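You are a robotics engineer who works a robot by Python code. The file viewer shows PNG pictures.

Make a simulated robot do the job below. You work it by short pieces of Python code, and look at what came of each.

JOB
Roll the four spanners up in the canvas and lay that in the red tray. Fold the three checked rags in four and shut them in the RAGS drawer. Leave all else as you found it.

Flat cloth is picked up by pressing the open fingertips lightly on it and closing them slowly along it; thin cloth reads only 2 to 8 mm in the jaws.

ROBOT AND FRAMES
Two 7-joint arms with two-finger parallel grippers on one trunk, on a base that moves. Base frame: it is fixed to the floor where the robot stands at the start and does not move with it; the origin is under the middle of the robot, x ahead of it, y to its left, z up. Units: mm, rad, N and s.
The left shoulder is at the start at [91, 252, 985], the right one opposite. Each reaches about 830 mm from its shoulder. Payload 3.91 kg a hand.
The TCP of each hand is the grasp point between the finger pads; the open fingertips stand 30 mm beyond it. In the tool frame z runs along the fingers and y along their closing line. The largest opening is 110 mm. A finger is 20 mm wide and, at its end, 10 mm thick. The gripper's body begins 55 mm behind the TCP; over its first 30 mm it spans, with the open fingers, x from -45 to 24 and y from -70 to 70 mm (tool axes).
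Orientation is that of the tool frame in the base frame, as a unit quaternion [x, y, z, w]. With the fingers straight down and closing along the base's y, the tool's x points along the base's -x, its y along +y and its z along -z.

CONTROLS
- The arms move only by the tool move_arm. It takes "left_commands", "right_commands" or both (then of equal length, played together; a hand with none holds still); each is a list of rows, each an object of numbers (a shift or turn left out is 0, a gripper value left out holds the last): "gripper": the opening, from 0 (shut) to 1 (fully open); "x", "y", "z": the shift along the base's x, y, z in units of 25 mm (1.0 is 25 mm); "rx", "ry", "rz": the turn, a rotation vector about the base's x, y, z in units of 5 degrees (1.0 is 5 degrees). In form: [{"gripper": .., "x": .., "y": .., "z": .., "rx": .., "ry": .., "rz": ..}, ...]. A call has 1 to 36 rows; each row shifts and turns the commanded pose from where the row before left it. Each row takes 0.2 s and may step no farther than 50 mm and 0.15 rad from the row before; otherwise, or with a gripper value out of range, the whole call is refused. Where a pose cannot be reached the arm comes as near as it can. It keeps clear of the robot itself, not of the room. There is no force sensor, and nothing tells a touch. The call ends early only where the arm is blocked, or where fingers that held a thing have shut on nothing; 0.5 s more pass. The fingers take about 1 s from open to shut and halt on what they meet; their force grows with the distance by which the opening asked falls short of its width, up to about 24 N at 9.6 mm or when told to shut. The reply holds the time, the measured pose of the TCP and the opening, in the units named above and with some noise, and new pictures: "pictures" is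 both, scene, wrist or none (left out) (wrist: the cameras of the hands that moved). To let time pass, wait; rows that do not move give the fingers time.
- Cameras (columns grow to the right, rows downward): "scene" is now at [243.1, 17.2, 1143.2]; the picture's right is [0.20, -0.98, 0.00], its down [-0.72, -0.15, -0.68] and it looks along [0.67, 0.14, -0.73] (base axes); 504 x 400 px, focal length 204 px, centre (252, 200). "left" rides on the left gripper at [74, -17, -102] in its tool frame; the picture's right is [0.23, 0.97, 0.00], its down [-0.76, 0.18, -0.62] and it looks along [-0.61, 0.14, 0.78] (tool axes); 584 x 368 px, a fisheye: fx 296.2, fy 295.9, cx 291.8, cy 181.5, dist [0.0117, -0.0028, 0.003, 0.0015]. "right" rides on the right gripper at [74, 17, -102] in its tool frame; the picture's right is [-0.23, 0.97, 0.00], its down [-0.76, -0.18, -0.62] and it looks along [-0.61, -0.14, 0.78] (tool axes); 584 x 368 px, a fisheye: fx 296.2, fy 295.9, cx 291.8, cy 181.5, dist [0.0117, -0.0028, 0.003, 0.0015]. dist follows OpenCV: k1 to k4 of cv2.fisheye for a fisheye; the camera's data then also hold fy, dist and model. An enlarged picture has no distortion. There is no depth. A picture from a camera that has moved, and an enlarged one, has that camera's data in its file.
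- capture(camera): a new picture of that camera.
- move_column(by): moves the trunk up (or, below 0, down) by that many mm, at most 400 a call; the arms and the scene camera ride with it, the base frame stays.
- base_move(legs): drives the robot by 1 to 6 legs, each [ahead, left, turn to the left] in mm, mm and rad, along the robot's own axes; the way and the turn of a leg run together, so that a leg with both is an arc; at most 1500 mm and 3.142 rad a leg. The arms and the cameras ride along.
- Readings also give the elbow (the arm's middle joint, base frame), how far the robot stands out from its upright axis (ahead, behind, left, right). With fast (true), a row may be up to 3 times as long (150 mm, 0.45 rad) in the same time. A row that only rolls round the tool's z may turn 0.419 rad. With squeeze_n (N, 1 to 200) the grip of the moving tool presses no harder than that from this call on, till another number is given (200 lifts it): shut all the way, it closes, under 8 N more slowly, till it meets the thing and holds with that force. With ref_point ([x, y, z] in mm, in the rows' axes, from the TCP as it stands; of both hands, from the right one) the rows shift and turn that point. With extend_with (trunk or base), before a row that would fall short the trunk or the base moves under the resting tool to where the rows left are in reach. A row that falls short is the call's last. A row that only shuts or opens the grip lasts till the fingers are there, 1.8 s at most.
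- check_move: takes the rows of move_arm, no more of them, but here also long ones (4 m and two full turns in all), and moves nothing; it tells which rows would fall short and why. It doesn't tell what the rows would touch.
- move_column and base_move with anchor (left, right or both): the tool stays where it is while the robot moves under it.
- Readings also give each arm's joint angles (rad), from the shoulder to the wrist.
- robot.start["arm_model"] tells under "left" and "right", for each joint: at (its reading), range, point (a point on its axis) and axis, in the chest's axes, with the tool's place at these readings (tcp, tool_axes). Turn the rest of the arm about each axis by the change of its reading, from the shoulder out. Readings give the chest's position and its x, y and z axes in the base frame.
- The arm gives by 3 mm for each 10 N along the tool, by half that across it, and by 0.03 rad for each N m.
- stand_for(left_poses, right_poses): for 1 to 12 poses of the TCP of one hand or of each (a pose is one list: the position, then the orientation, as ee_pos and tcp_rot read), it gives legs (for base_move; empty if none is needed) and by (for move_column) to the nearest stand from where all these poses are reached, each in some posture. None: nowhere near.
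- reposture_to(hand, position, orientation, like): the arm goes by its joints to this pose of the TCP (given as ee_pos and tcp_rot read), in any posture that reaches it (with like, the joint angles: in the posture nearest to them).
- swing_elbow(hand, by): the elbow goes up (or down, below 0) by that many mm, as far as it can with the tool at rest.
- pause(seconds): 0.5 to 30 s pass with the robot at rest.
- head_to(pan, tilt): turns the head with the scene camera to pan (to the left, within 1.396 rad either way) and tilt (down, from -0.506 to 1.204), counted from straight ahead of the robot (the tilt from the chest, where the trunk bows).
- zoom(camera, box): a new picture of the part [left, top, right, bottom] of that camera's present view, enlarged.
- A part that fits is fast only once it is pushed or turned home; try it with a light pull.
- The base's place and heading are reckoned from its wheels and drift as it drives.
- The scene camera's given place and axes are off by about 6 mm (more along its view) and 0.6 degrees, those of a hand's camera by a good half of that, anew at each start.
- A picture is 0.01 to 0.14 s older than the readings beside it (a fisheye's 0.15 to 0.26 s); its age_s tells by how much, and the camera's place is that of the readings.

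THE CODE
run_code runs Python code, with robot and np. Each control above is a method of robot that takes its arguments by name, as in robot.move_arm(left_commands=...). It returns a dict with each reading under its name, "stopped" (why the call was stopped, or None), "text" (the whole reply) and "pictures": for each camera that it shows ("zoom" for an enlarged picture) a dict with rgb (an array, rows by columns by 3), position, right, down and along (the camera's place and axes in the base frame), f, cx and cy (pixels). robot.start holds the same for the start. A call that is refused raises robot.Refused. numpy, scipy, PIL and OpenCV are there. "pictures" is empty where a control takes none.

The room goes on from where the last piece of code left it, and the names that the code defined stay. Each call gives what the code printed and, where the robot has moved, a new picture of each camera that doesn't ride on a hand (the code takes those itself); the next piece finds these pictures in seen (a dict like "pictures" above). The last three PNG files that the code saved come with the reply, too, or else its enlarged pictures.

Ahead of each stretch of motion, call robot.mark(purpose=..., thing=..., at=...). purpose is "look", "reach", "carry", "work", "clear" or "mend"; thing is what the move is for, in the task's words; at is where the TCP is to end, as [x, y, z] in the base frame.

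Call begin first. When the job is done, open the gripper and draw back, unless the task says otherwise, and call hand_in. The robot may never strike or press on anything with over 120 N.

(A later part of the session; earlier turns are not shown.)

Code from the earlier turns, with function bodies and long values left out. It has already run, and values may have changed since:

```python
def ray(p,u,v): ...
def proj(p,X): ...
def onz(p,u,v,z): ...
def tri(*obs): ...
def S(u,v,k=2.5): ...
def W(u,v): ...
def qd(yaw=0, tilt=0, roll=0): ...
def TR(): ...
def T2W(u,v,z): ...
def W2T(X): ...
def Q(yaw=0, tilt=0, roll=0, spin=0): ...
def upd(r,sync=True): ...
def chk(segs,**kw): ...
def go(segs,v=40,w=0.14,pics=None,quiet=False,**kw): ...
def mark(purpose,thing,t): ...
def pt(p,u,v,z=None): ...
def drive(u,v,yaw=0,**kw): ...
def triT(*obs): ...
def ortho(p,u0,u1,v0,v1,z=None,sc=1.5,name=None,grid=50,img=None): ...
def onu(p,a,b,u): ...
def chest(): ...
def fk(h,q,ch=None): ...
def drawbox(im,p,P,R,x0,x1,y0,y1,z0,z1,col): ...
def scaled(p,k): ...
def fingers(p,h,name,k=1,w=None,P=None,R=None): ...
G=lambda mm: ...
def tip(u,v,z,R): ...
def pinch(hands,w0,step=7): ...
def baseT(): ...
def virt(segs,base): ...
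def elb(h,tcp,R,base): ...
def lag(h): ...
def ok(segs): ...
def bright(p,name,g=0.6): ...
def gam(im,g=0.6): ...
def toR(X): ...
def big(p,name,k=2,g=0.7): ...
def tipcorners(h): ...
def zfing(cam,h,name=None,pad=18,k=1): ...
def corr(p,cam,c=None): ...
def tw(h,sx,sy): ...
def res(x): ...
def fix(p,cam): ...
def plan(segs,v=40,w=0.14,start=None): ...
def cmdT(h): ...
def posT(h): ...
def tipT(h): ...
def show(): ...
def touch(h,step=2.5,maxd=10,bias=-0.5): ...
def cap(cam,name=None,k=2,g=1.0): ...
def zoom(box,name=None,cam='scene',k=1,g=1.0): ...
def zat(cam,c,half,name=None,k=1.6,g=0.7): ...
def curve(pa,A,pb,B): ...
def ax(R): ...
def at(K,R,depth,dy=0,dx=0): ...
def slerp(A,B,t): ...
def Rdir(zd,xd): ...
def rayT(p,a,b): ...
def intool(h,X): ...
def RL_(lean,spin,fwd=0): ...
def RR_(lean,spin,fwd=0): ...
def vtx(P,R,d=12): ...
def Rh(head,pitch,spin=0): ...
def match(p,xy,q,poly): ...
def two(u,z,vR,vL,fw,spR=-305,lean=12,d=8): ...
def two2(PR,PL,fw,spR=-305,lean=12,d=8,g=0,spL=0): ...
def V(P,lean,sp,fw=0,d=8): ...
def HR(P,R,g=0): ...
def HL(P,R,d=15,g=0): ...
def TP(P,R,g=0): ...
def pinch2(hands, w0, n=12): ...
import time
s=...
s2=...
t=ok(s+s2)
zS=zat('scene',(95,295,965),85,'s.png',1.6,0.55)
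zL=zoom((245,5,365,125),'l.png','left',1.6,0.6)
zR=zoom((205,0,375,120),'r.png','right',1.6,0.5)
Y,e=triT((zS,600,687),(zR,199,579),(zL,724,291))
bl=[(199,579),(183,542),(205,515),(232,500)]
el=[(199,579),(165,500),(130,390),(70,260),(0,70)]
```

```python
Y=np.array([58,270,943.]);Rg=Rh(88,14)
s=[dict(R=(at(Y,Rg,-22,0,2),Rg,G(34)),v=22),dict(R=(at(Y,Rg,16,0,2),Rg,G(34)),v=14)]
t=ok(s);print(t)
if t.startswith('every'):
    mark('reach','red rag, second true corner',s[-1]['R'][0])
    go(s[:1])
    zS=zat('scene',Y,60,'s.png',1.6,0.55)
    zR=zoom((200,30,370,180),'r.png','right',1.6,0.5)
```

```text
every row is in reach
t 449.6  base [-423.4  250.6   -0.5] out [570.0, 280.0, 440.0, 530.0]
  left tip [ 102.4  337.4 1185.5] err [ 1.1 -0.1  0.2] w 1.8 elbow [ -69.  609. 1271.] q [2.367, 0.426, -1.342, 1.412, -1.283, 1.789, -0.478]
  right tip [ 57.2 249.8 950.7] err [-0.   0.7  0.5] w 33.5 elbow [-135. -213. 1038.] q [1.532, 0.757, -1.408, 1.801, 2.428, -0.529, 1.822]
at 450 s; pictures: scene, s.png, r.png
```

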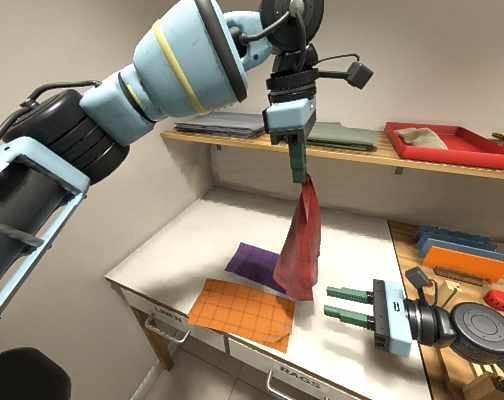

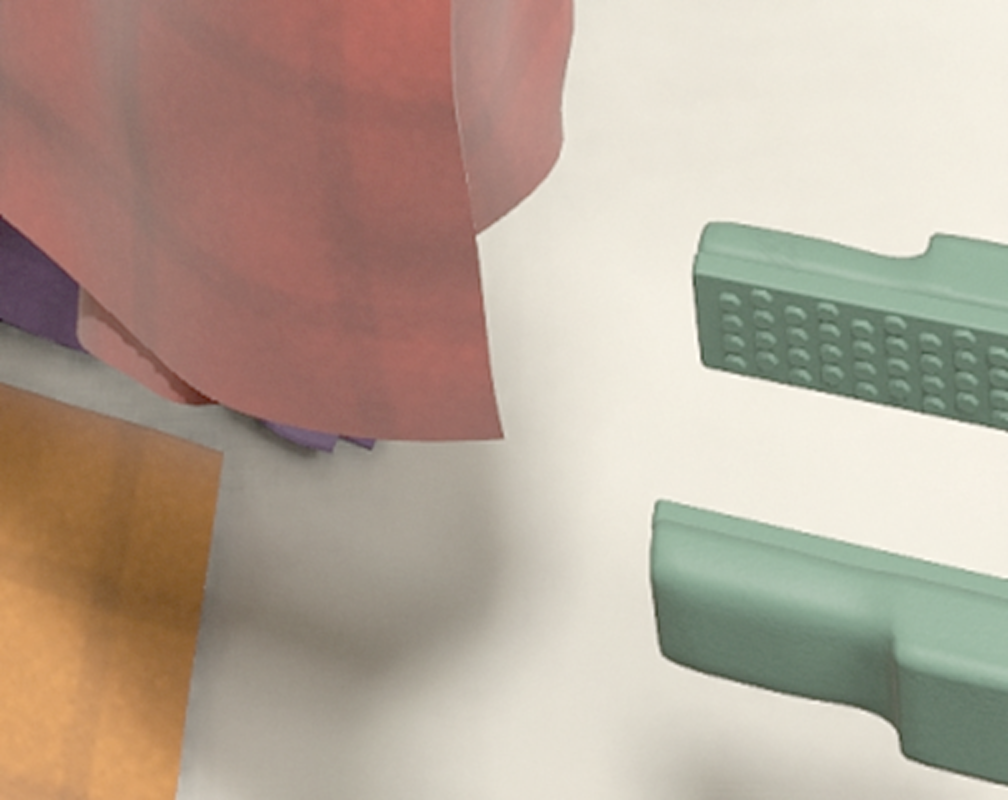

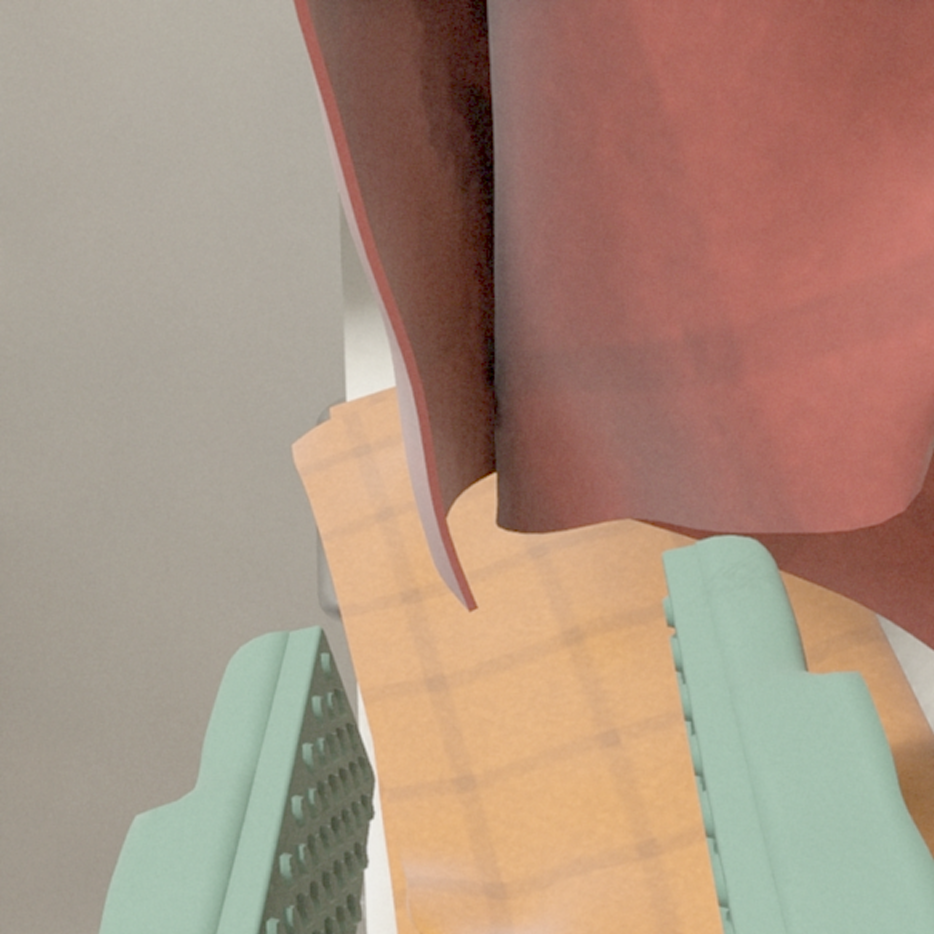

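```python
Y2,e=triT((zS,503,437),(zR,473,610));print(Y2,e,intool('right',Y2))
go([dict(R=(at(Y2+[-3,0,0],Rg,15,0,2),Rg,G(30)),v=14),dict(R=(None,None,0))])
zR=zoom((200,30,370,180),'r.png','right',1.6,0.5)
zS=zat('scene',Y,60,'s.png',1.6,0.55)
```

```text
[ 53.  270.5 943.3] [0.0, 0.0] [-2.2 -5.  21.7]
t 451.3  base [-423.4  250.6   -0.5] out [570.0, 280.0, 440.0, 500.0]
  left tip [ 102.4  337.6 1185.5] err [1.1 0.1 0.2] w 1.8 elbow [ -69.  609. 1271.] q [2.365, 0.426, -1.342, 1.412, -1.283, 1.789, -0.478]
  right tip [ 51.5 286.4 942.5] err [1.  0.8 0.9] w 1.9 elbow [-119. -190. 1033.] q [1.545, 0.675, -1.456, 1.792, 2.375, -0.45, 1.869]
at 451 s; pictures: scene, r.png, s.png
```

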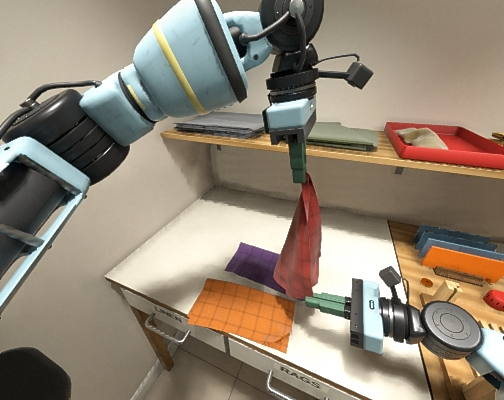

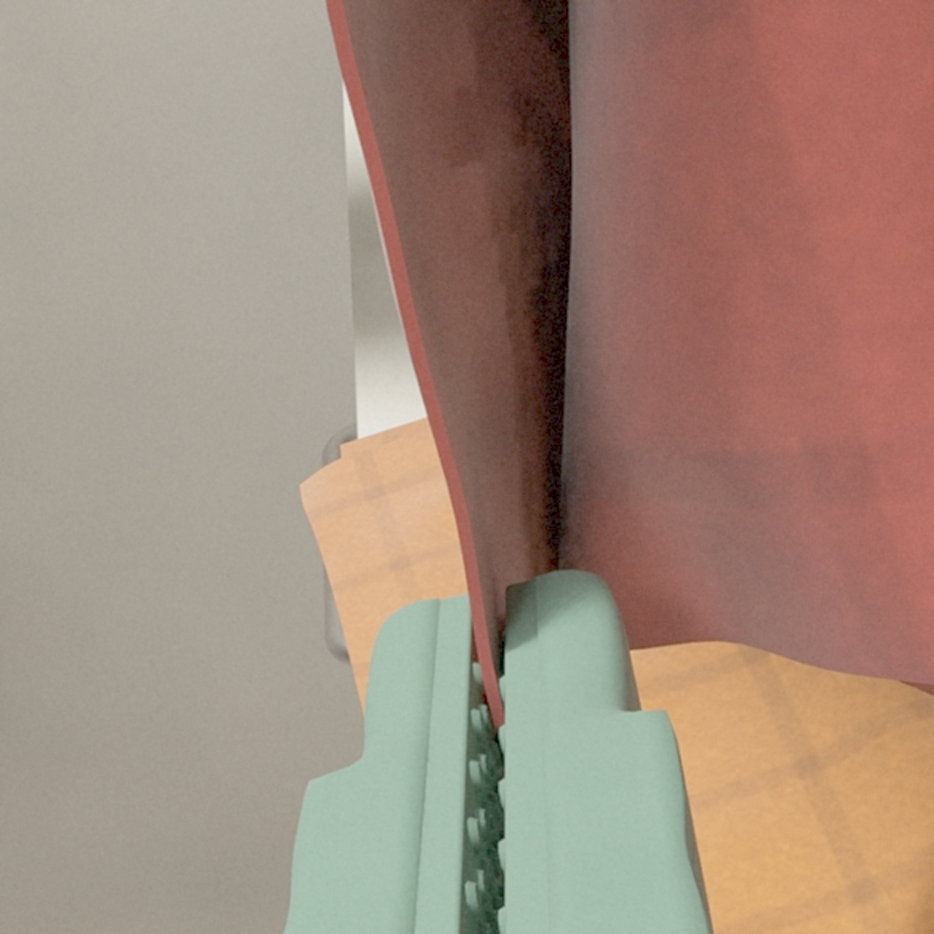

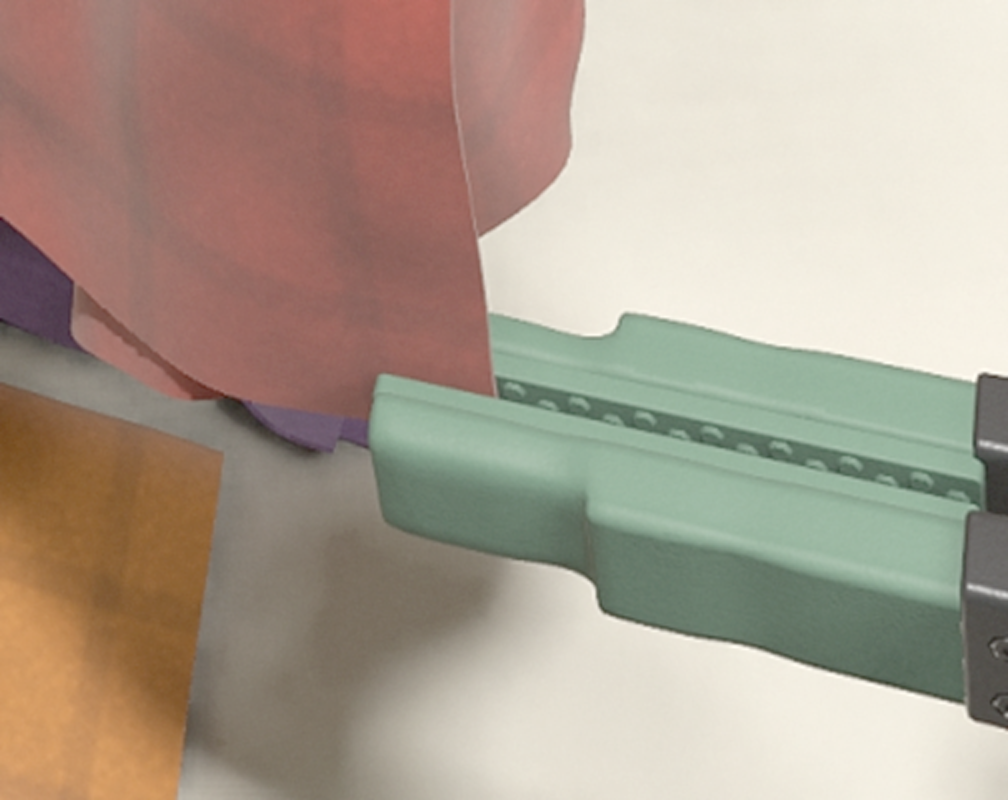

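```python
def HRt(P,R,d=15,g=0): return (vtx(P,R,d),R,g)
sp=[dict(L=HL((85,325,1185),RL_(14,-35,5)),R=HRt((50,190,985),Rh(88,28))),
    dict(L=HL((50,305,1150),RL_(22,-68,5)),R=HRt((30,95,1045),Rh(86,52))),
    dict(L=HL((0,290,1105),RL_(30,-90,5)),R=HRt((0,42,1105),RR_(14,0,10)))]
dr=[dict(L=HL((-22,290,1075),RL_(30,-90,5)),R=HRt((-22,42,1075),RR_(14,0,10))),
    dict(L=HL((-20,290,1035),RL_(30,-90,5)),R=HRt((-20,42,1035),RR_(14,0,10))),
    dict(L=HL((50,290,1000),RL_(30,-90,5)),R=HRt((50,42,1000),RR_(14,0,12))),
    dict(L=HL((155,290,917),RL_(30,-90,10)),R=HRt((155,42,917),RR_(14,0,20)))]
fb=[dict(L=HL((112,290,897),RL_(34,-90,10)),R=HRt((112,40,897),RR_(14,0,27))),
    dict(L=HL((55,290,855),RL_(38,-90,10)),R=HRt((55,38,855),RR_(14,0,34))),
    dict(L=HL((5,292,808),RL_(42,-90,10)),R=HRt((5,35,808),RR_(14,0,40)))]
print(ok(sp));print(ok(sp+dr));print(ok(sp+dr+fb))
P=[(100,340,1200,53,270,943),(85,325,1185,50,190,985),(50,305,1150,30,95,1045),(0,290,1105,0,42,1105)]
print([round(np.linalg.norm(np.array(p[:3])-p[3:])) for p in P])
```

```text
every row is in reach
every row is in reach
every row is in reach
[270, 244, 236, 248]
at 451 s; pictures: scene
```

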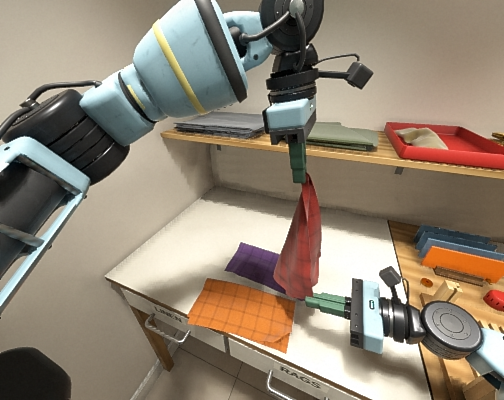

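```python
sp=[dict(L=HL((85,325,1190),RL_(14,-35,5)),R=HRt((50,190,992),Rh(88,28))),
    dict(L=HL((50,305,1160),RL_(22,-68,5)),R=HRt((30,95,1060),Rh(86,52))),
    dict(L=HL((0,290,1105),RL_(30,-90,5)),R=HRt((0,44,1105),RR_(14,0,10)))]
mark('work','red rag: spread it',sp[-1]['L'][0])
go(sp,v=30,w=0.14)
pS=zat('scene',(0,165,970),240,'s.png',1.6,0.6)
pL=cap('left','l.png',2,0.6)
pR=cap('right','r.png',2,0.6)
```

```text
t 454.8  base [-423.4  250.6   -0.5] out [510.0, 280.0, 500.0, 590.0]
  left tip [   1.8  283.1 1092.8] err [0.6 0.6 0.8] w 1.8 elbow [ -93.  685. 1220.] q [2.232, 0.682, -1.421, 2.04, -1.276, 1.216, 1.386]
  right tip [   3.5   47.6 1091.5] err [ 1.  -0.1  0.9] w 1.9 elbow [-200. -268. 1267.] q [2.623, 0.998, -1.815, 2.135, 1.955, -1.339, 2.656]
at 457 s; pictures: scene, s.png, l.png, r.png
```

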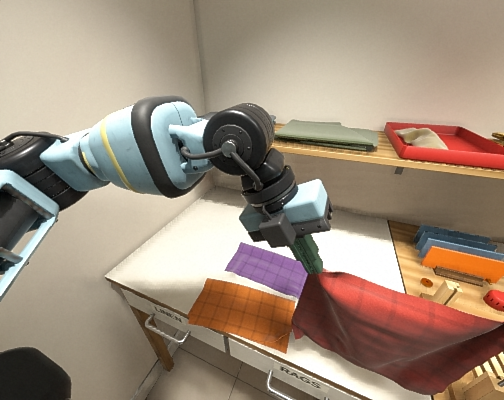

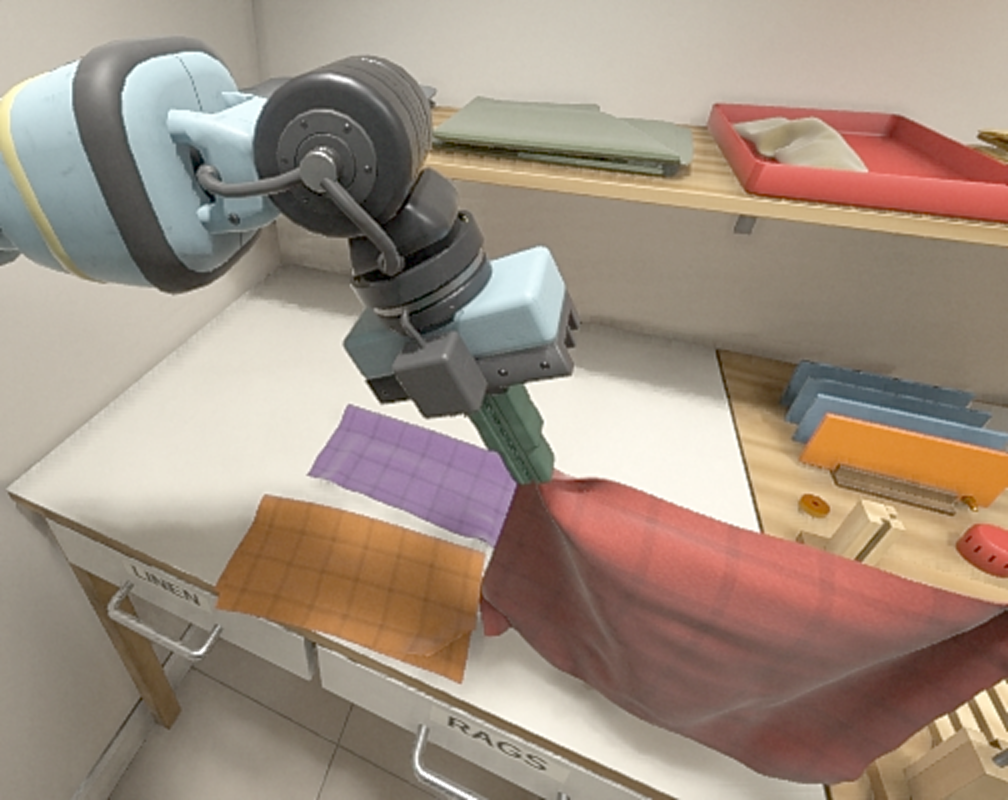

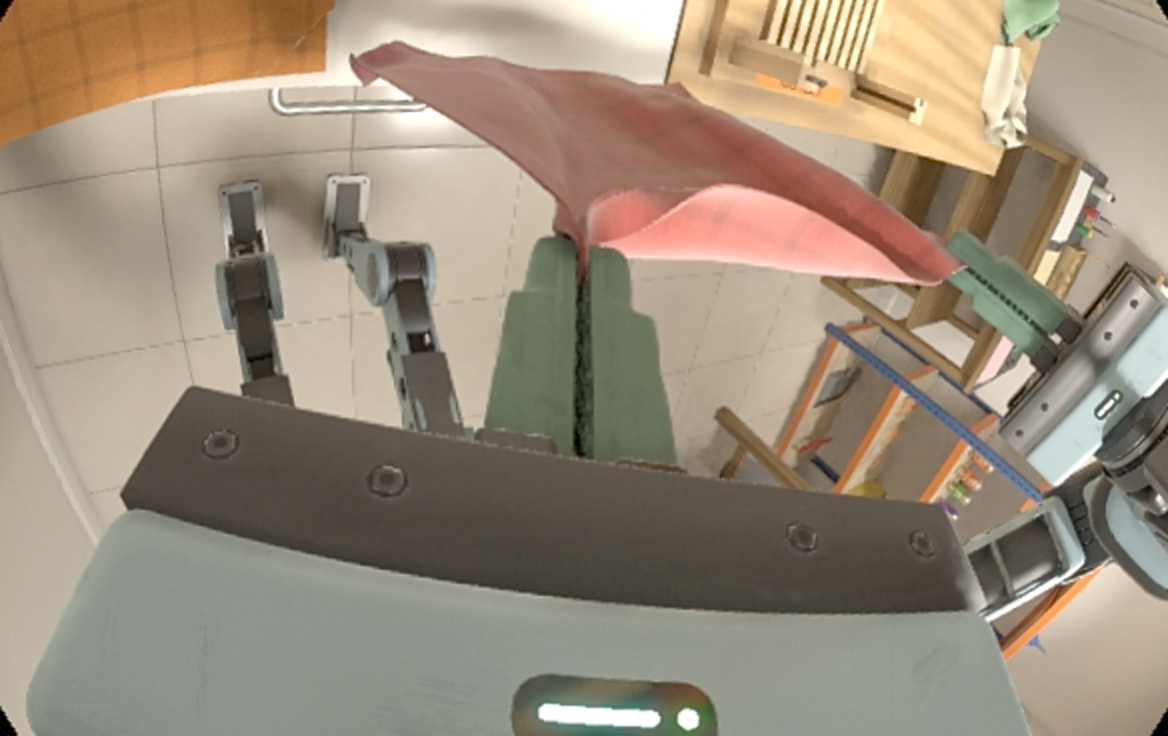

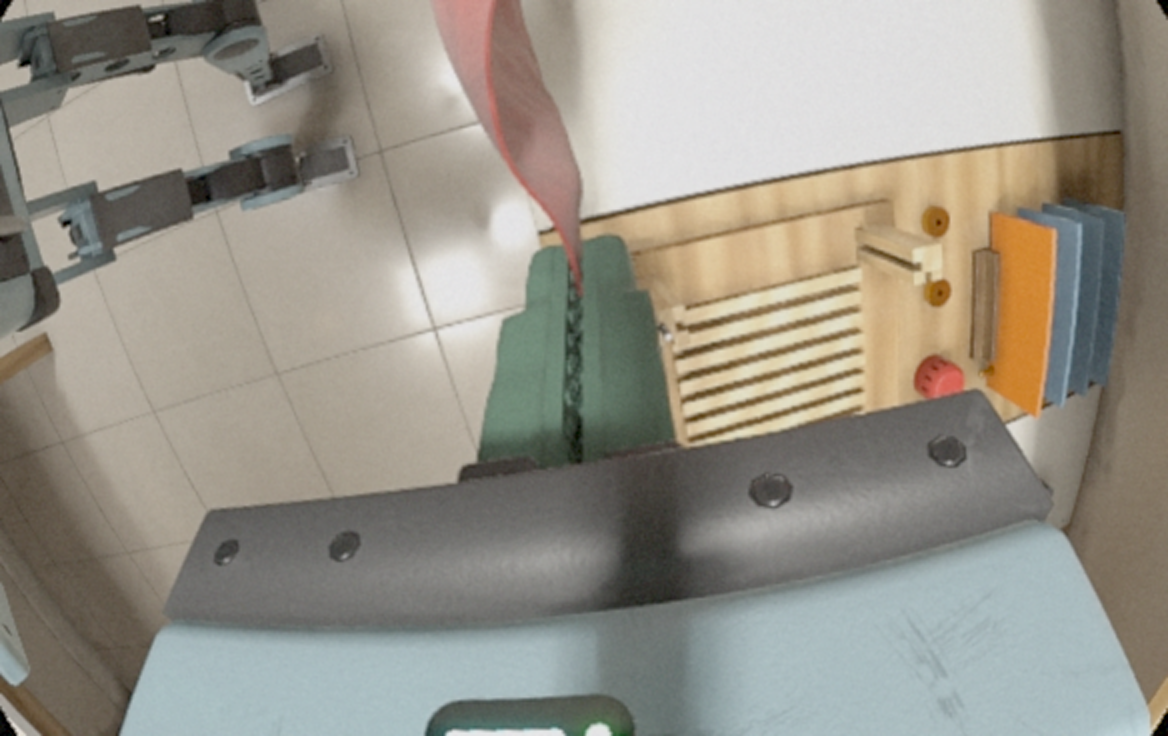

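```python
mark('look','red rag',cmdT('right'))
r=robot.head_to(pan=0.0,tilt=0.7);upd(r,False)
pS=zat('scene',(0,165,970),220,'s.png',1.6,0.6)
zS=zat('scene',(0,265,1085),70,'s2.png',1.6,0.6)
zL=zoom((150,0,500,170),'l.png','left',1.6,0.6)
```

```text
at 459 s; pictures: scene, s.png, s2.png, l.png
```

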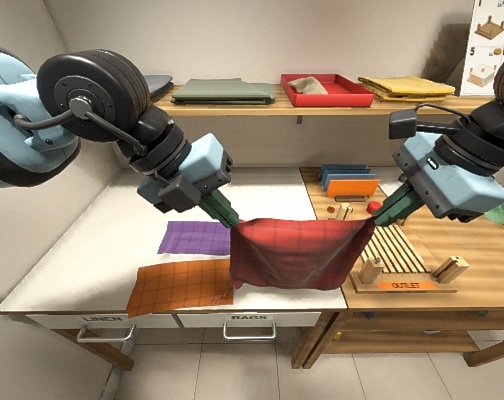

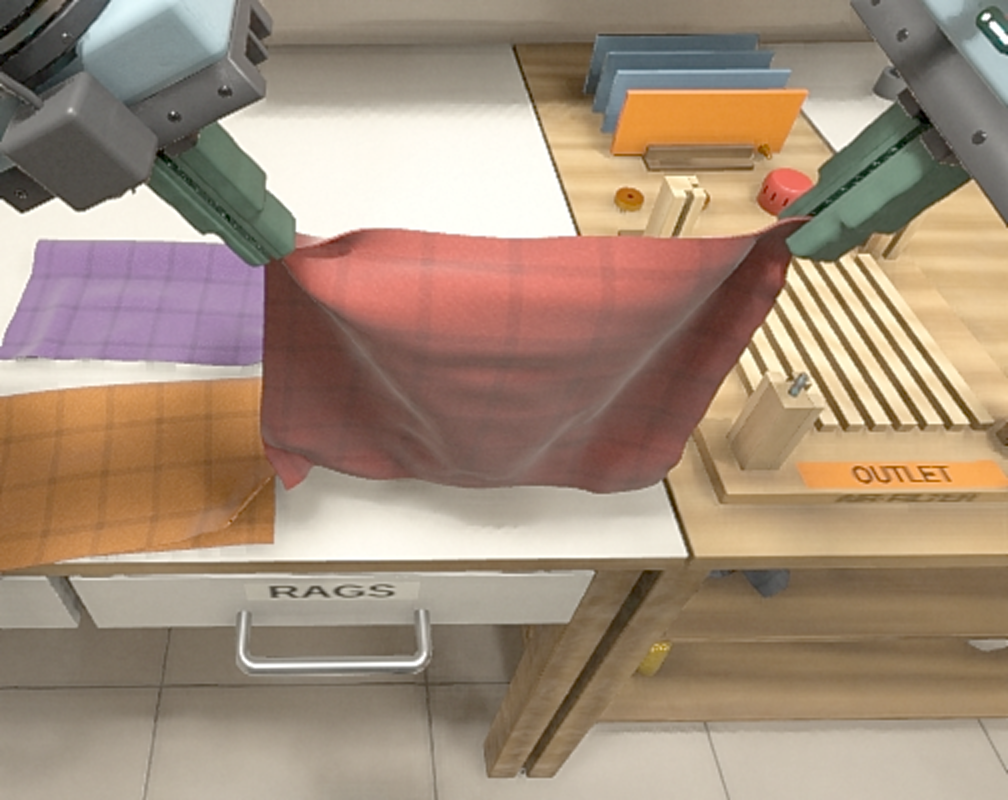

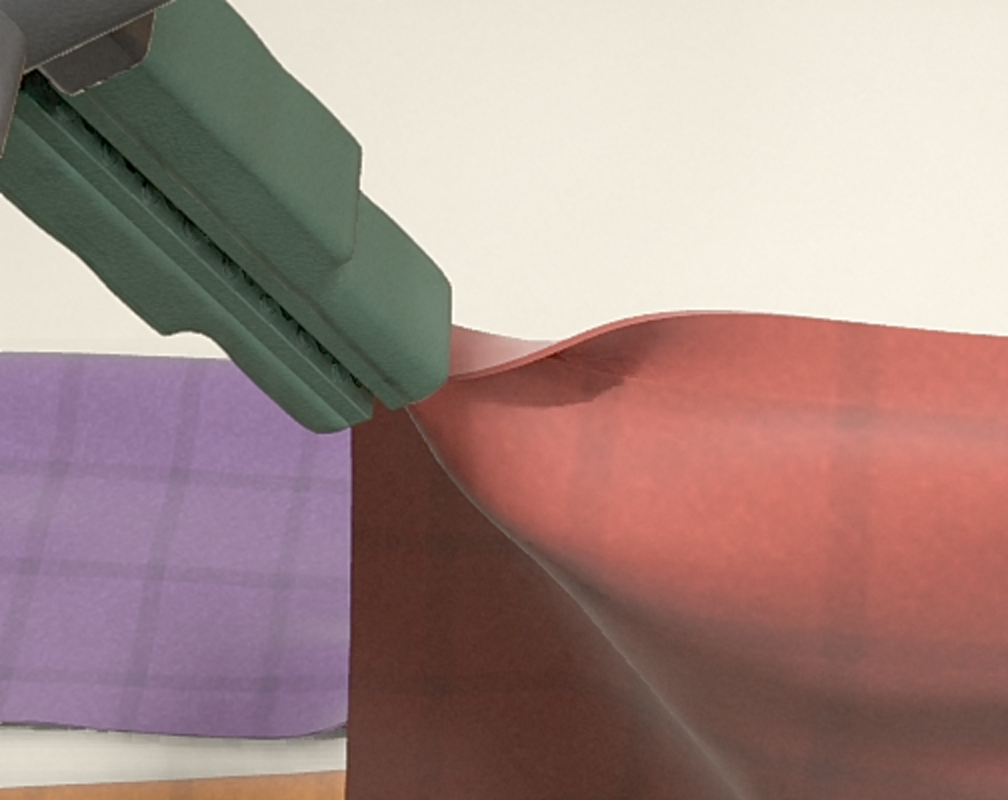

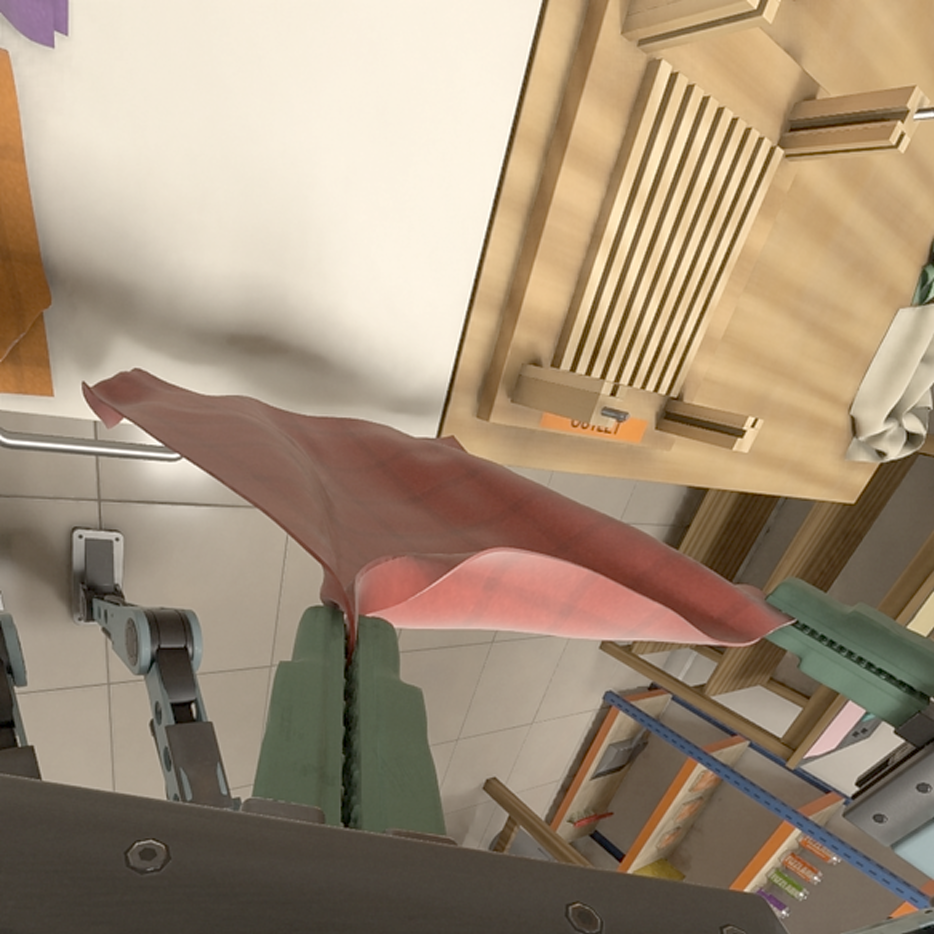

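```python
dr=[dict(L=HL((-22,290,1075),RL_(32,-100,5)),R=HRt((-22,38,1075),RR_(14,0,10))),
    dict(L=HL((-20,290,1035),RL_(32,-105,5)),R=HRt((-20,36,1035),RR_(14,0,10))),
    dict(L=HL((50,290,1000),RL_(32,-105,5)),R=HRt((50,36,1000),RR_(14,0,12))),
    dict(L=HL((155,290,917),RL_(32,-105,10)),R=HRt((155,36,917),RR_(14,0,20)))]
t=ok(dr);print(t)
if t.startswith('every'):
    mark('work','red rag: lay the lower half flat',dr[-1]['L'][0])
    go(dr,v=22)
    pS=zat('scene',(70,165,800),210,'s.png',1.6,0.6)
    pL=cap('left','l.png',2,0.6)
    pR=cap('right','r.png',2,0.6)
```

```text
every row is in reach
t 462.2  base [-423.5  250.6   -0.5] out [660.0, 280.0, 460.0, 550.0]
  left tip [158.3 282.2 905. ] err [1.3 0.1 0.6] w 1.8 elbow [ -62.  640. 1120.] q [1.901, 0.529, -1.604, 1.517, -1.454, 0.932, 1.138]
  right tip [160.5  40.4 904.1] err [0.5 0.8 0.8] w 1.9 elbow [-123. -227. 1187.] q [2.19, 0.808, -1.977, 1.751, 1.508, -0.874, 2.487]
at 462 s; pictures: scene, s.png, l.png, r.png
```

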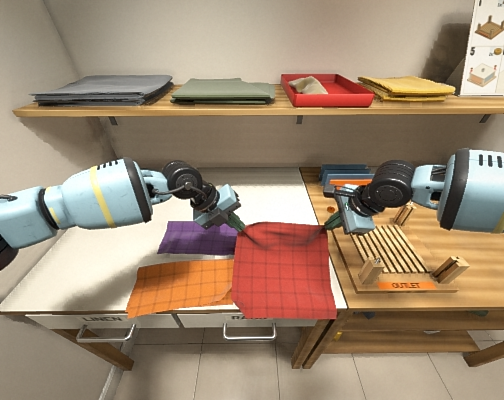

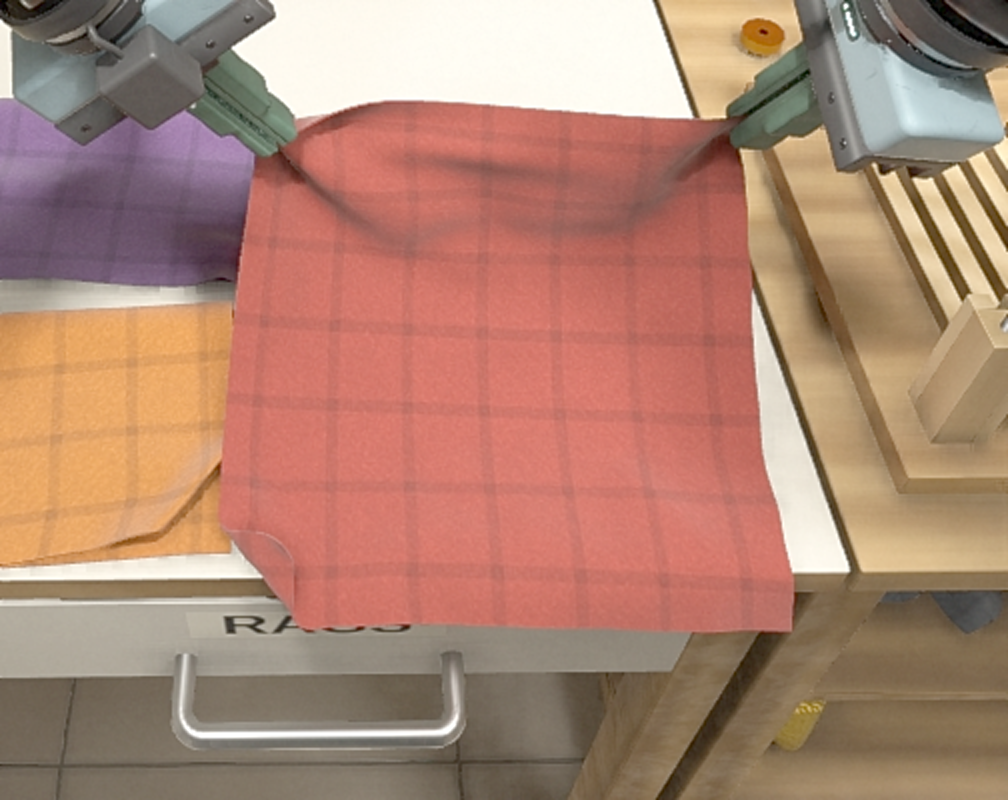

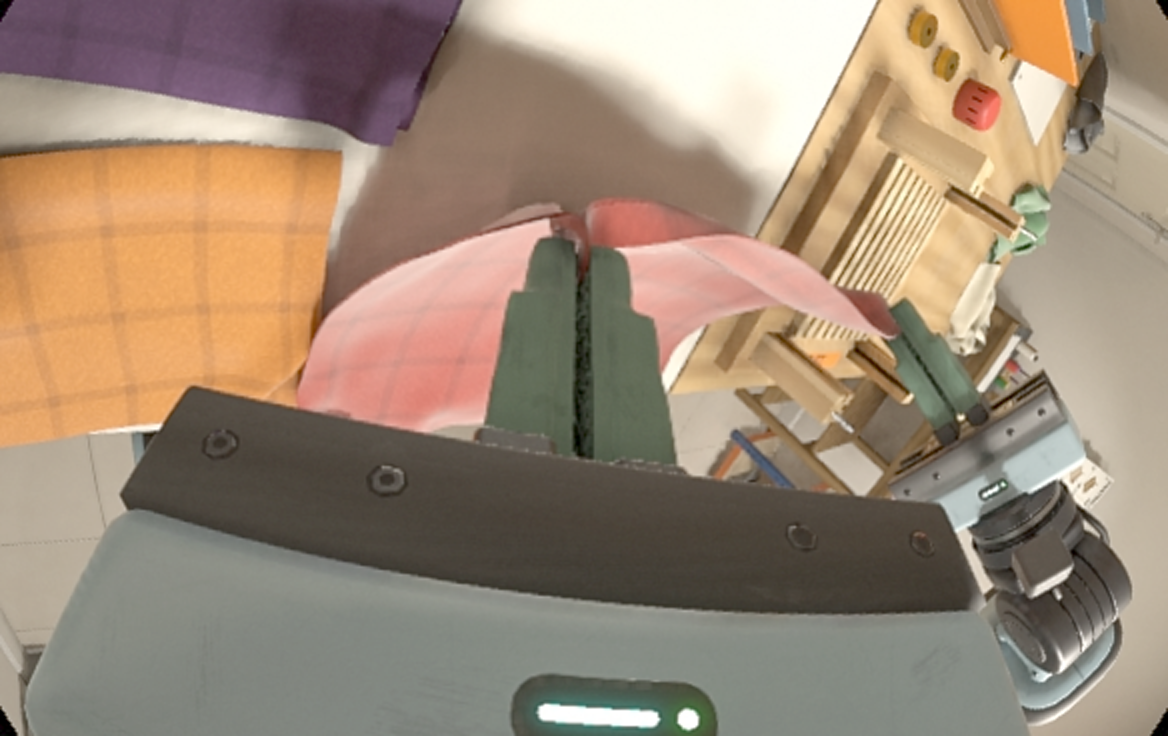

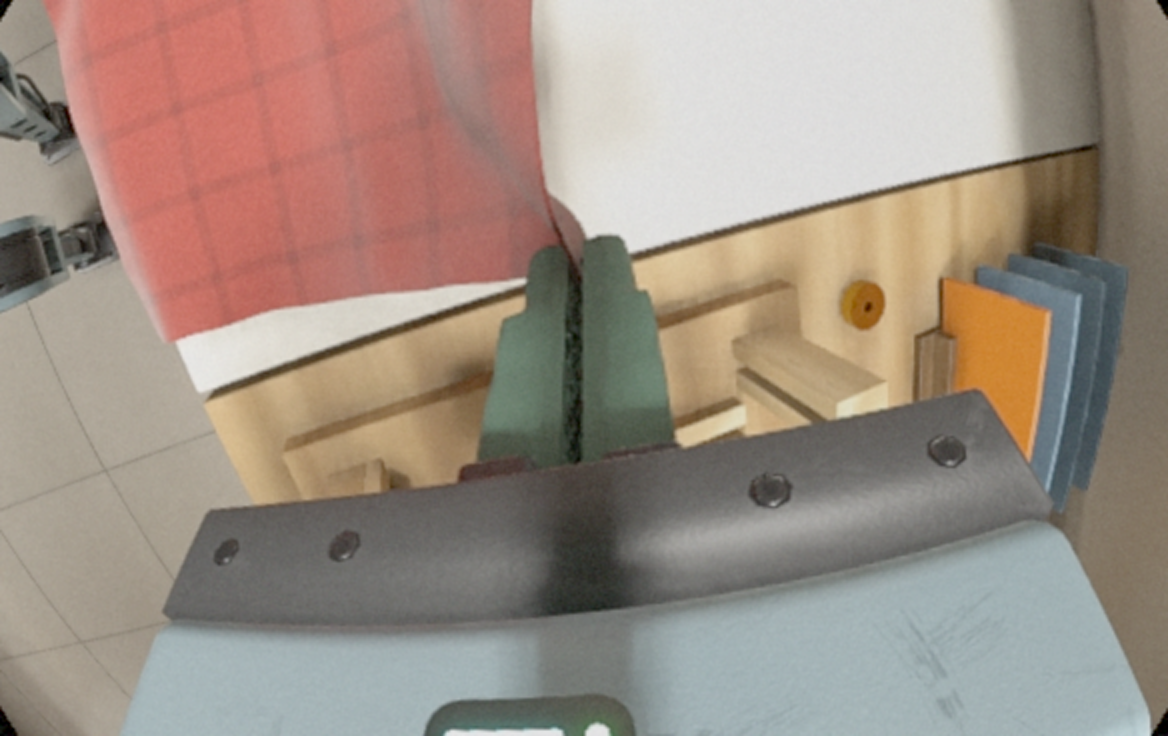

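```python
s=[dict(L=HL((190,284,912),RL_(32,-100,12)),R=HRt((190,30,912),RR_(14,0,22)))]
t=ok(s);print(t)
if t.startswith('every'):
    go(s,v=15)
    pS=zat('scene',(70,165,800),210,'s.png',1.6,0.6)
    zS=zat('scene',(20,285,785),50,'s2.png',1.6,0.6)
    pR=cap('right','r.png',2,0.6)
```

```text
every row is in reach
t 463.5  base [-423.4  250.6   -0.5] out [690.0, 280.0, 440.0, 540.0]
  left tip [194.2 276.8 899.4] err [ 1.7  0.7 -0.1] w 1.8 elbow [ -53.  618. 1113.] q [1.874, 0.456, -1.578, 1.356, -1.44, 0.93, 0.942]
  right tip [196.2  33.7 898.8] err [0.8 0.1 0.3] w 1.9 elbow [-111. -214. 1182.] q [2.159, 0.757, -1.976, 1.614, 1.543, -0.833, 2.395]
at 464 s; pictures: scene, s.png, s2.png, r.png
```

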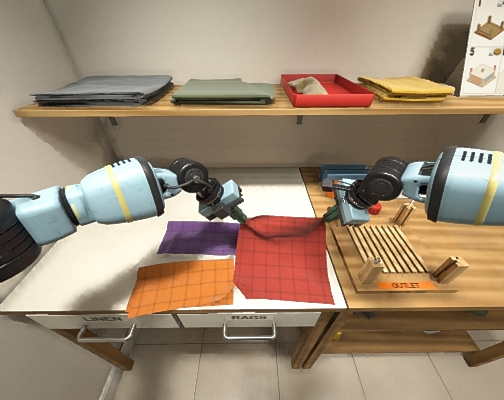

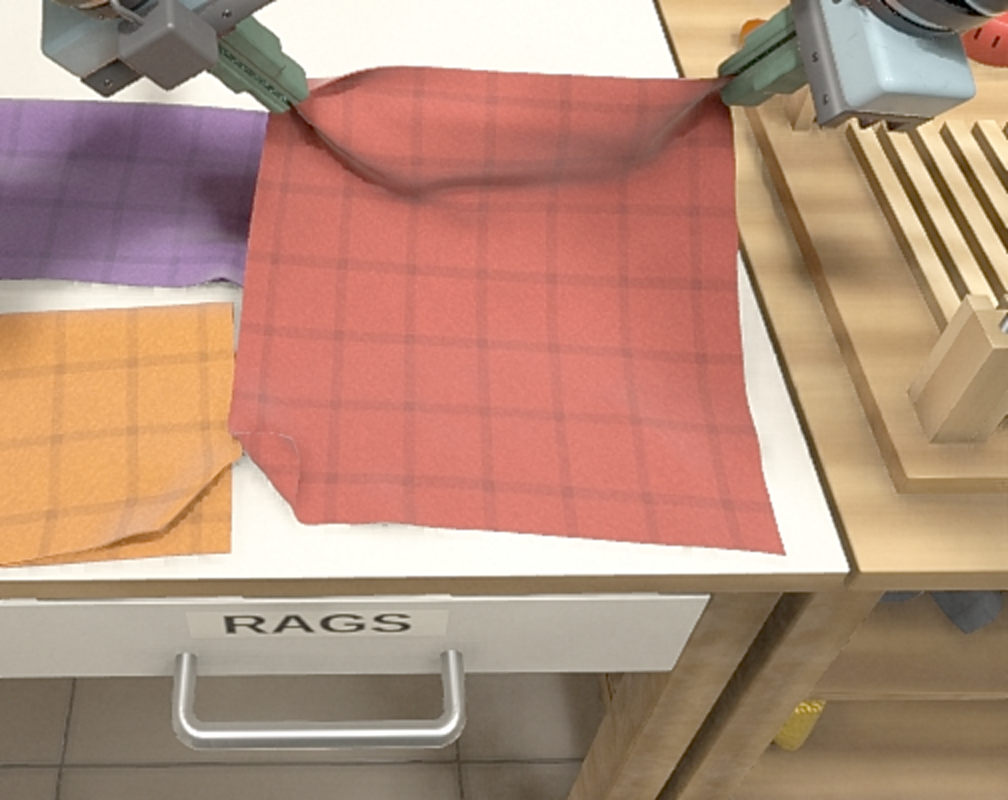

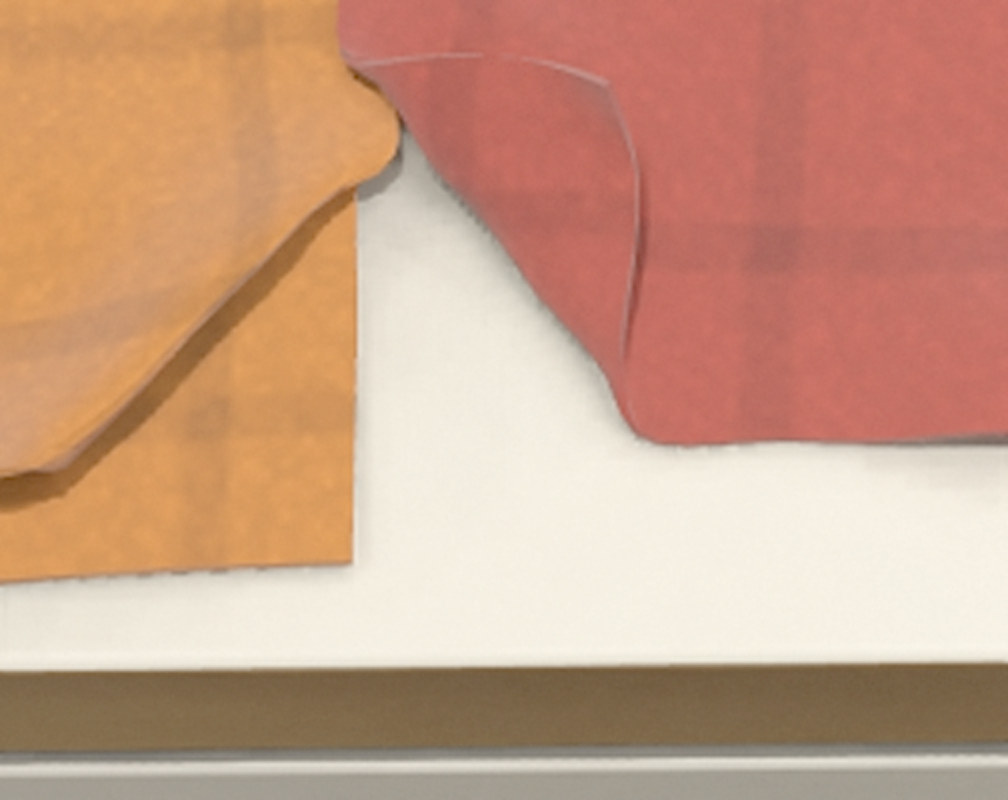

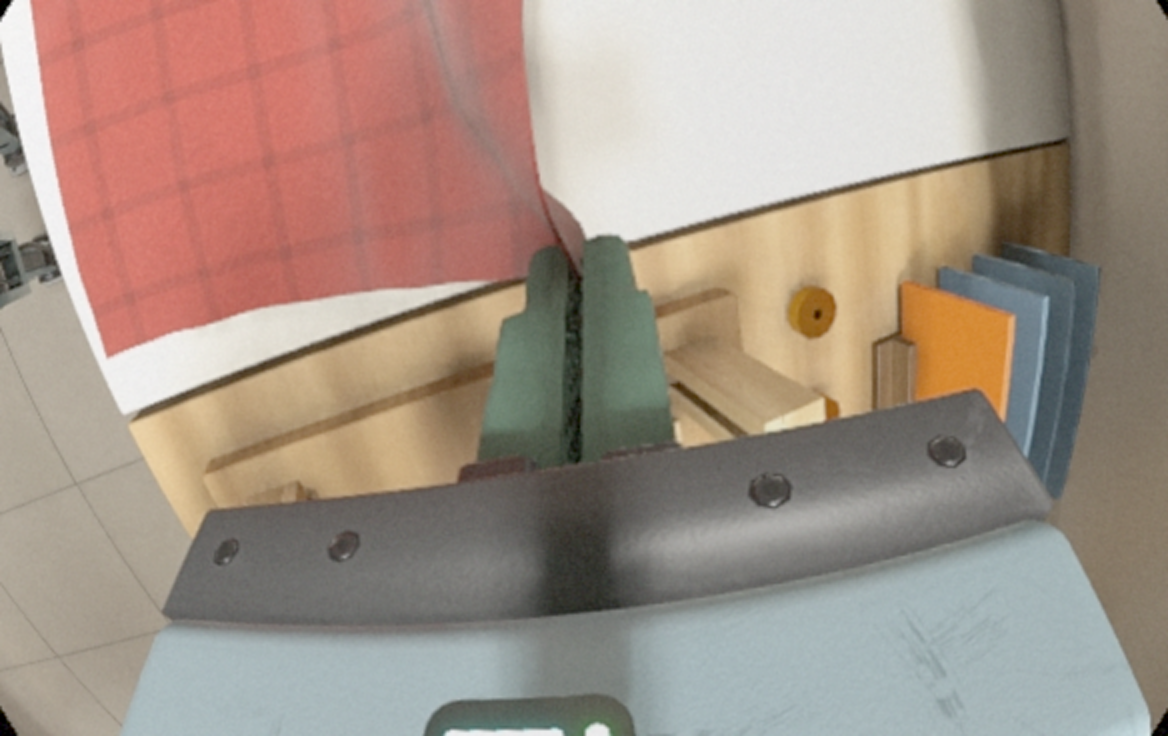

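```python
BR=pt(pS,785,554,780);BL=pt(pS,223,517,780);print(BR,BL,np.linalg.norm(BR-BL),triT((pS,785,554),(pR,107,358)))
print(pt(pS,232,425,780),pt(pS,748,410,780))
fb=[dict(L=HL((138,290,895),RL_(35,-98,12)),R=HRt((130,32,895),RR_(14,0,27))),
    dict(L=HL((88,295,855),RL_(38,-94,12)),R=HRt((72,34,855),RR_(14,0,34))),
    dict(L=HL((BL[0]+9,BL[1]-12,810),RL_(42,-90,12)),R=HRt((BR[0]+8,BR[1]+2,808),RR_(14,0,40)))]
print(ok(fb),fb[-1]['L'][0],fb[-1]['R'][0])
```

```text
[  4.1  39.2 780. ] [ 22.9 308.7 780. ] 270.1549370268846 (array([  2.4,  39.4, 783.6]), [1.2, 1.2])
[ 70.5 307.5 780. ] [ 77.4  35.7 780. ]
every row is in reach (np.float64(29.582372542187894), np.float64(306.7369590953829), np.float64(820.9035799205768)) (np.float64(2.7445889412698143), np.float64(37.571171566004985), np.float64(819.1493447394373))
at 464 s; pictures: scene
```

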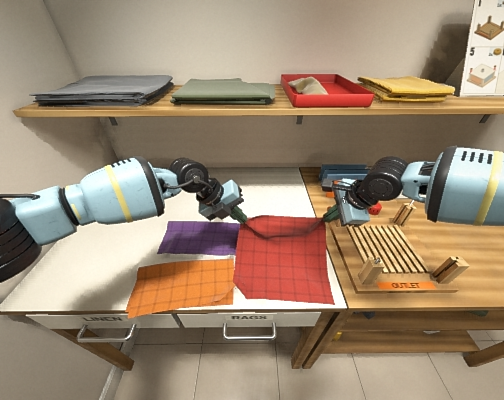

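```python
mark('work','red rag: first fold',fb[-1]['L'][0])
go(fb,v=22)
pS=zat('scene',(70,175,800),200,'s.png',1.6,0.6)
pL=cap('left','l.png',2,0.6)
pR=cap('right','r.png',2,0.6)
```

```text
t 466.4  base [-423.4  250.6   -0.5] out [540.0, 280.0, 520.0, 600.0]
  left tip [ 35.3 286.7 799.5] err [1.  0.  0.4] w 1.8 elbow [-117.  703. 1055.] q [1.644, 0.747, -1.728, 1.915, -1.864, 0.538, 1.107]
  right tip [ 21.7  45.  799. ] err [0.2 0.2 2.2] w 1.8 elbow [-234. -286. 1037.] q [1.292, 1.094, -1.508, 2.3, 0.255, -0.972, 3.011]
at 467 s; pictures: scene, s.png, l.png, r.png
```

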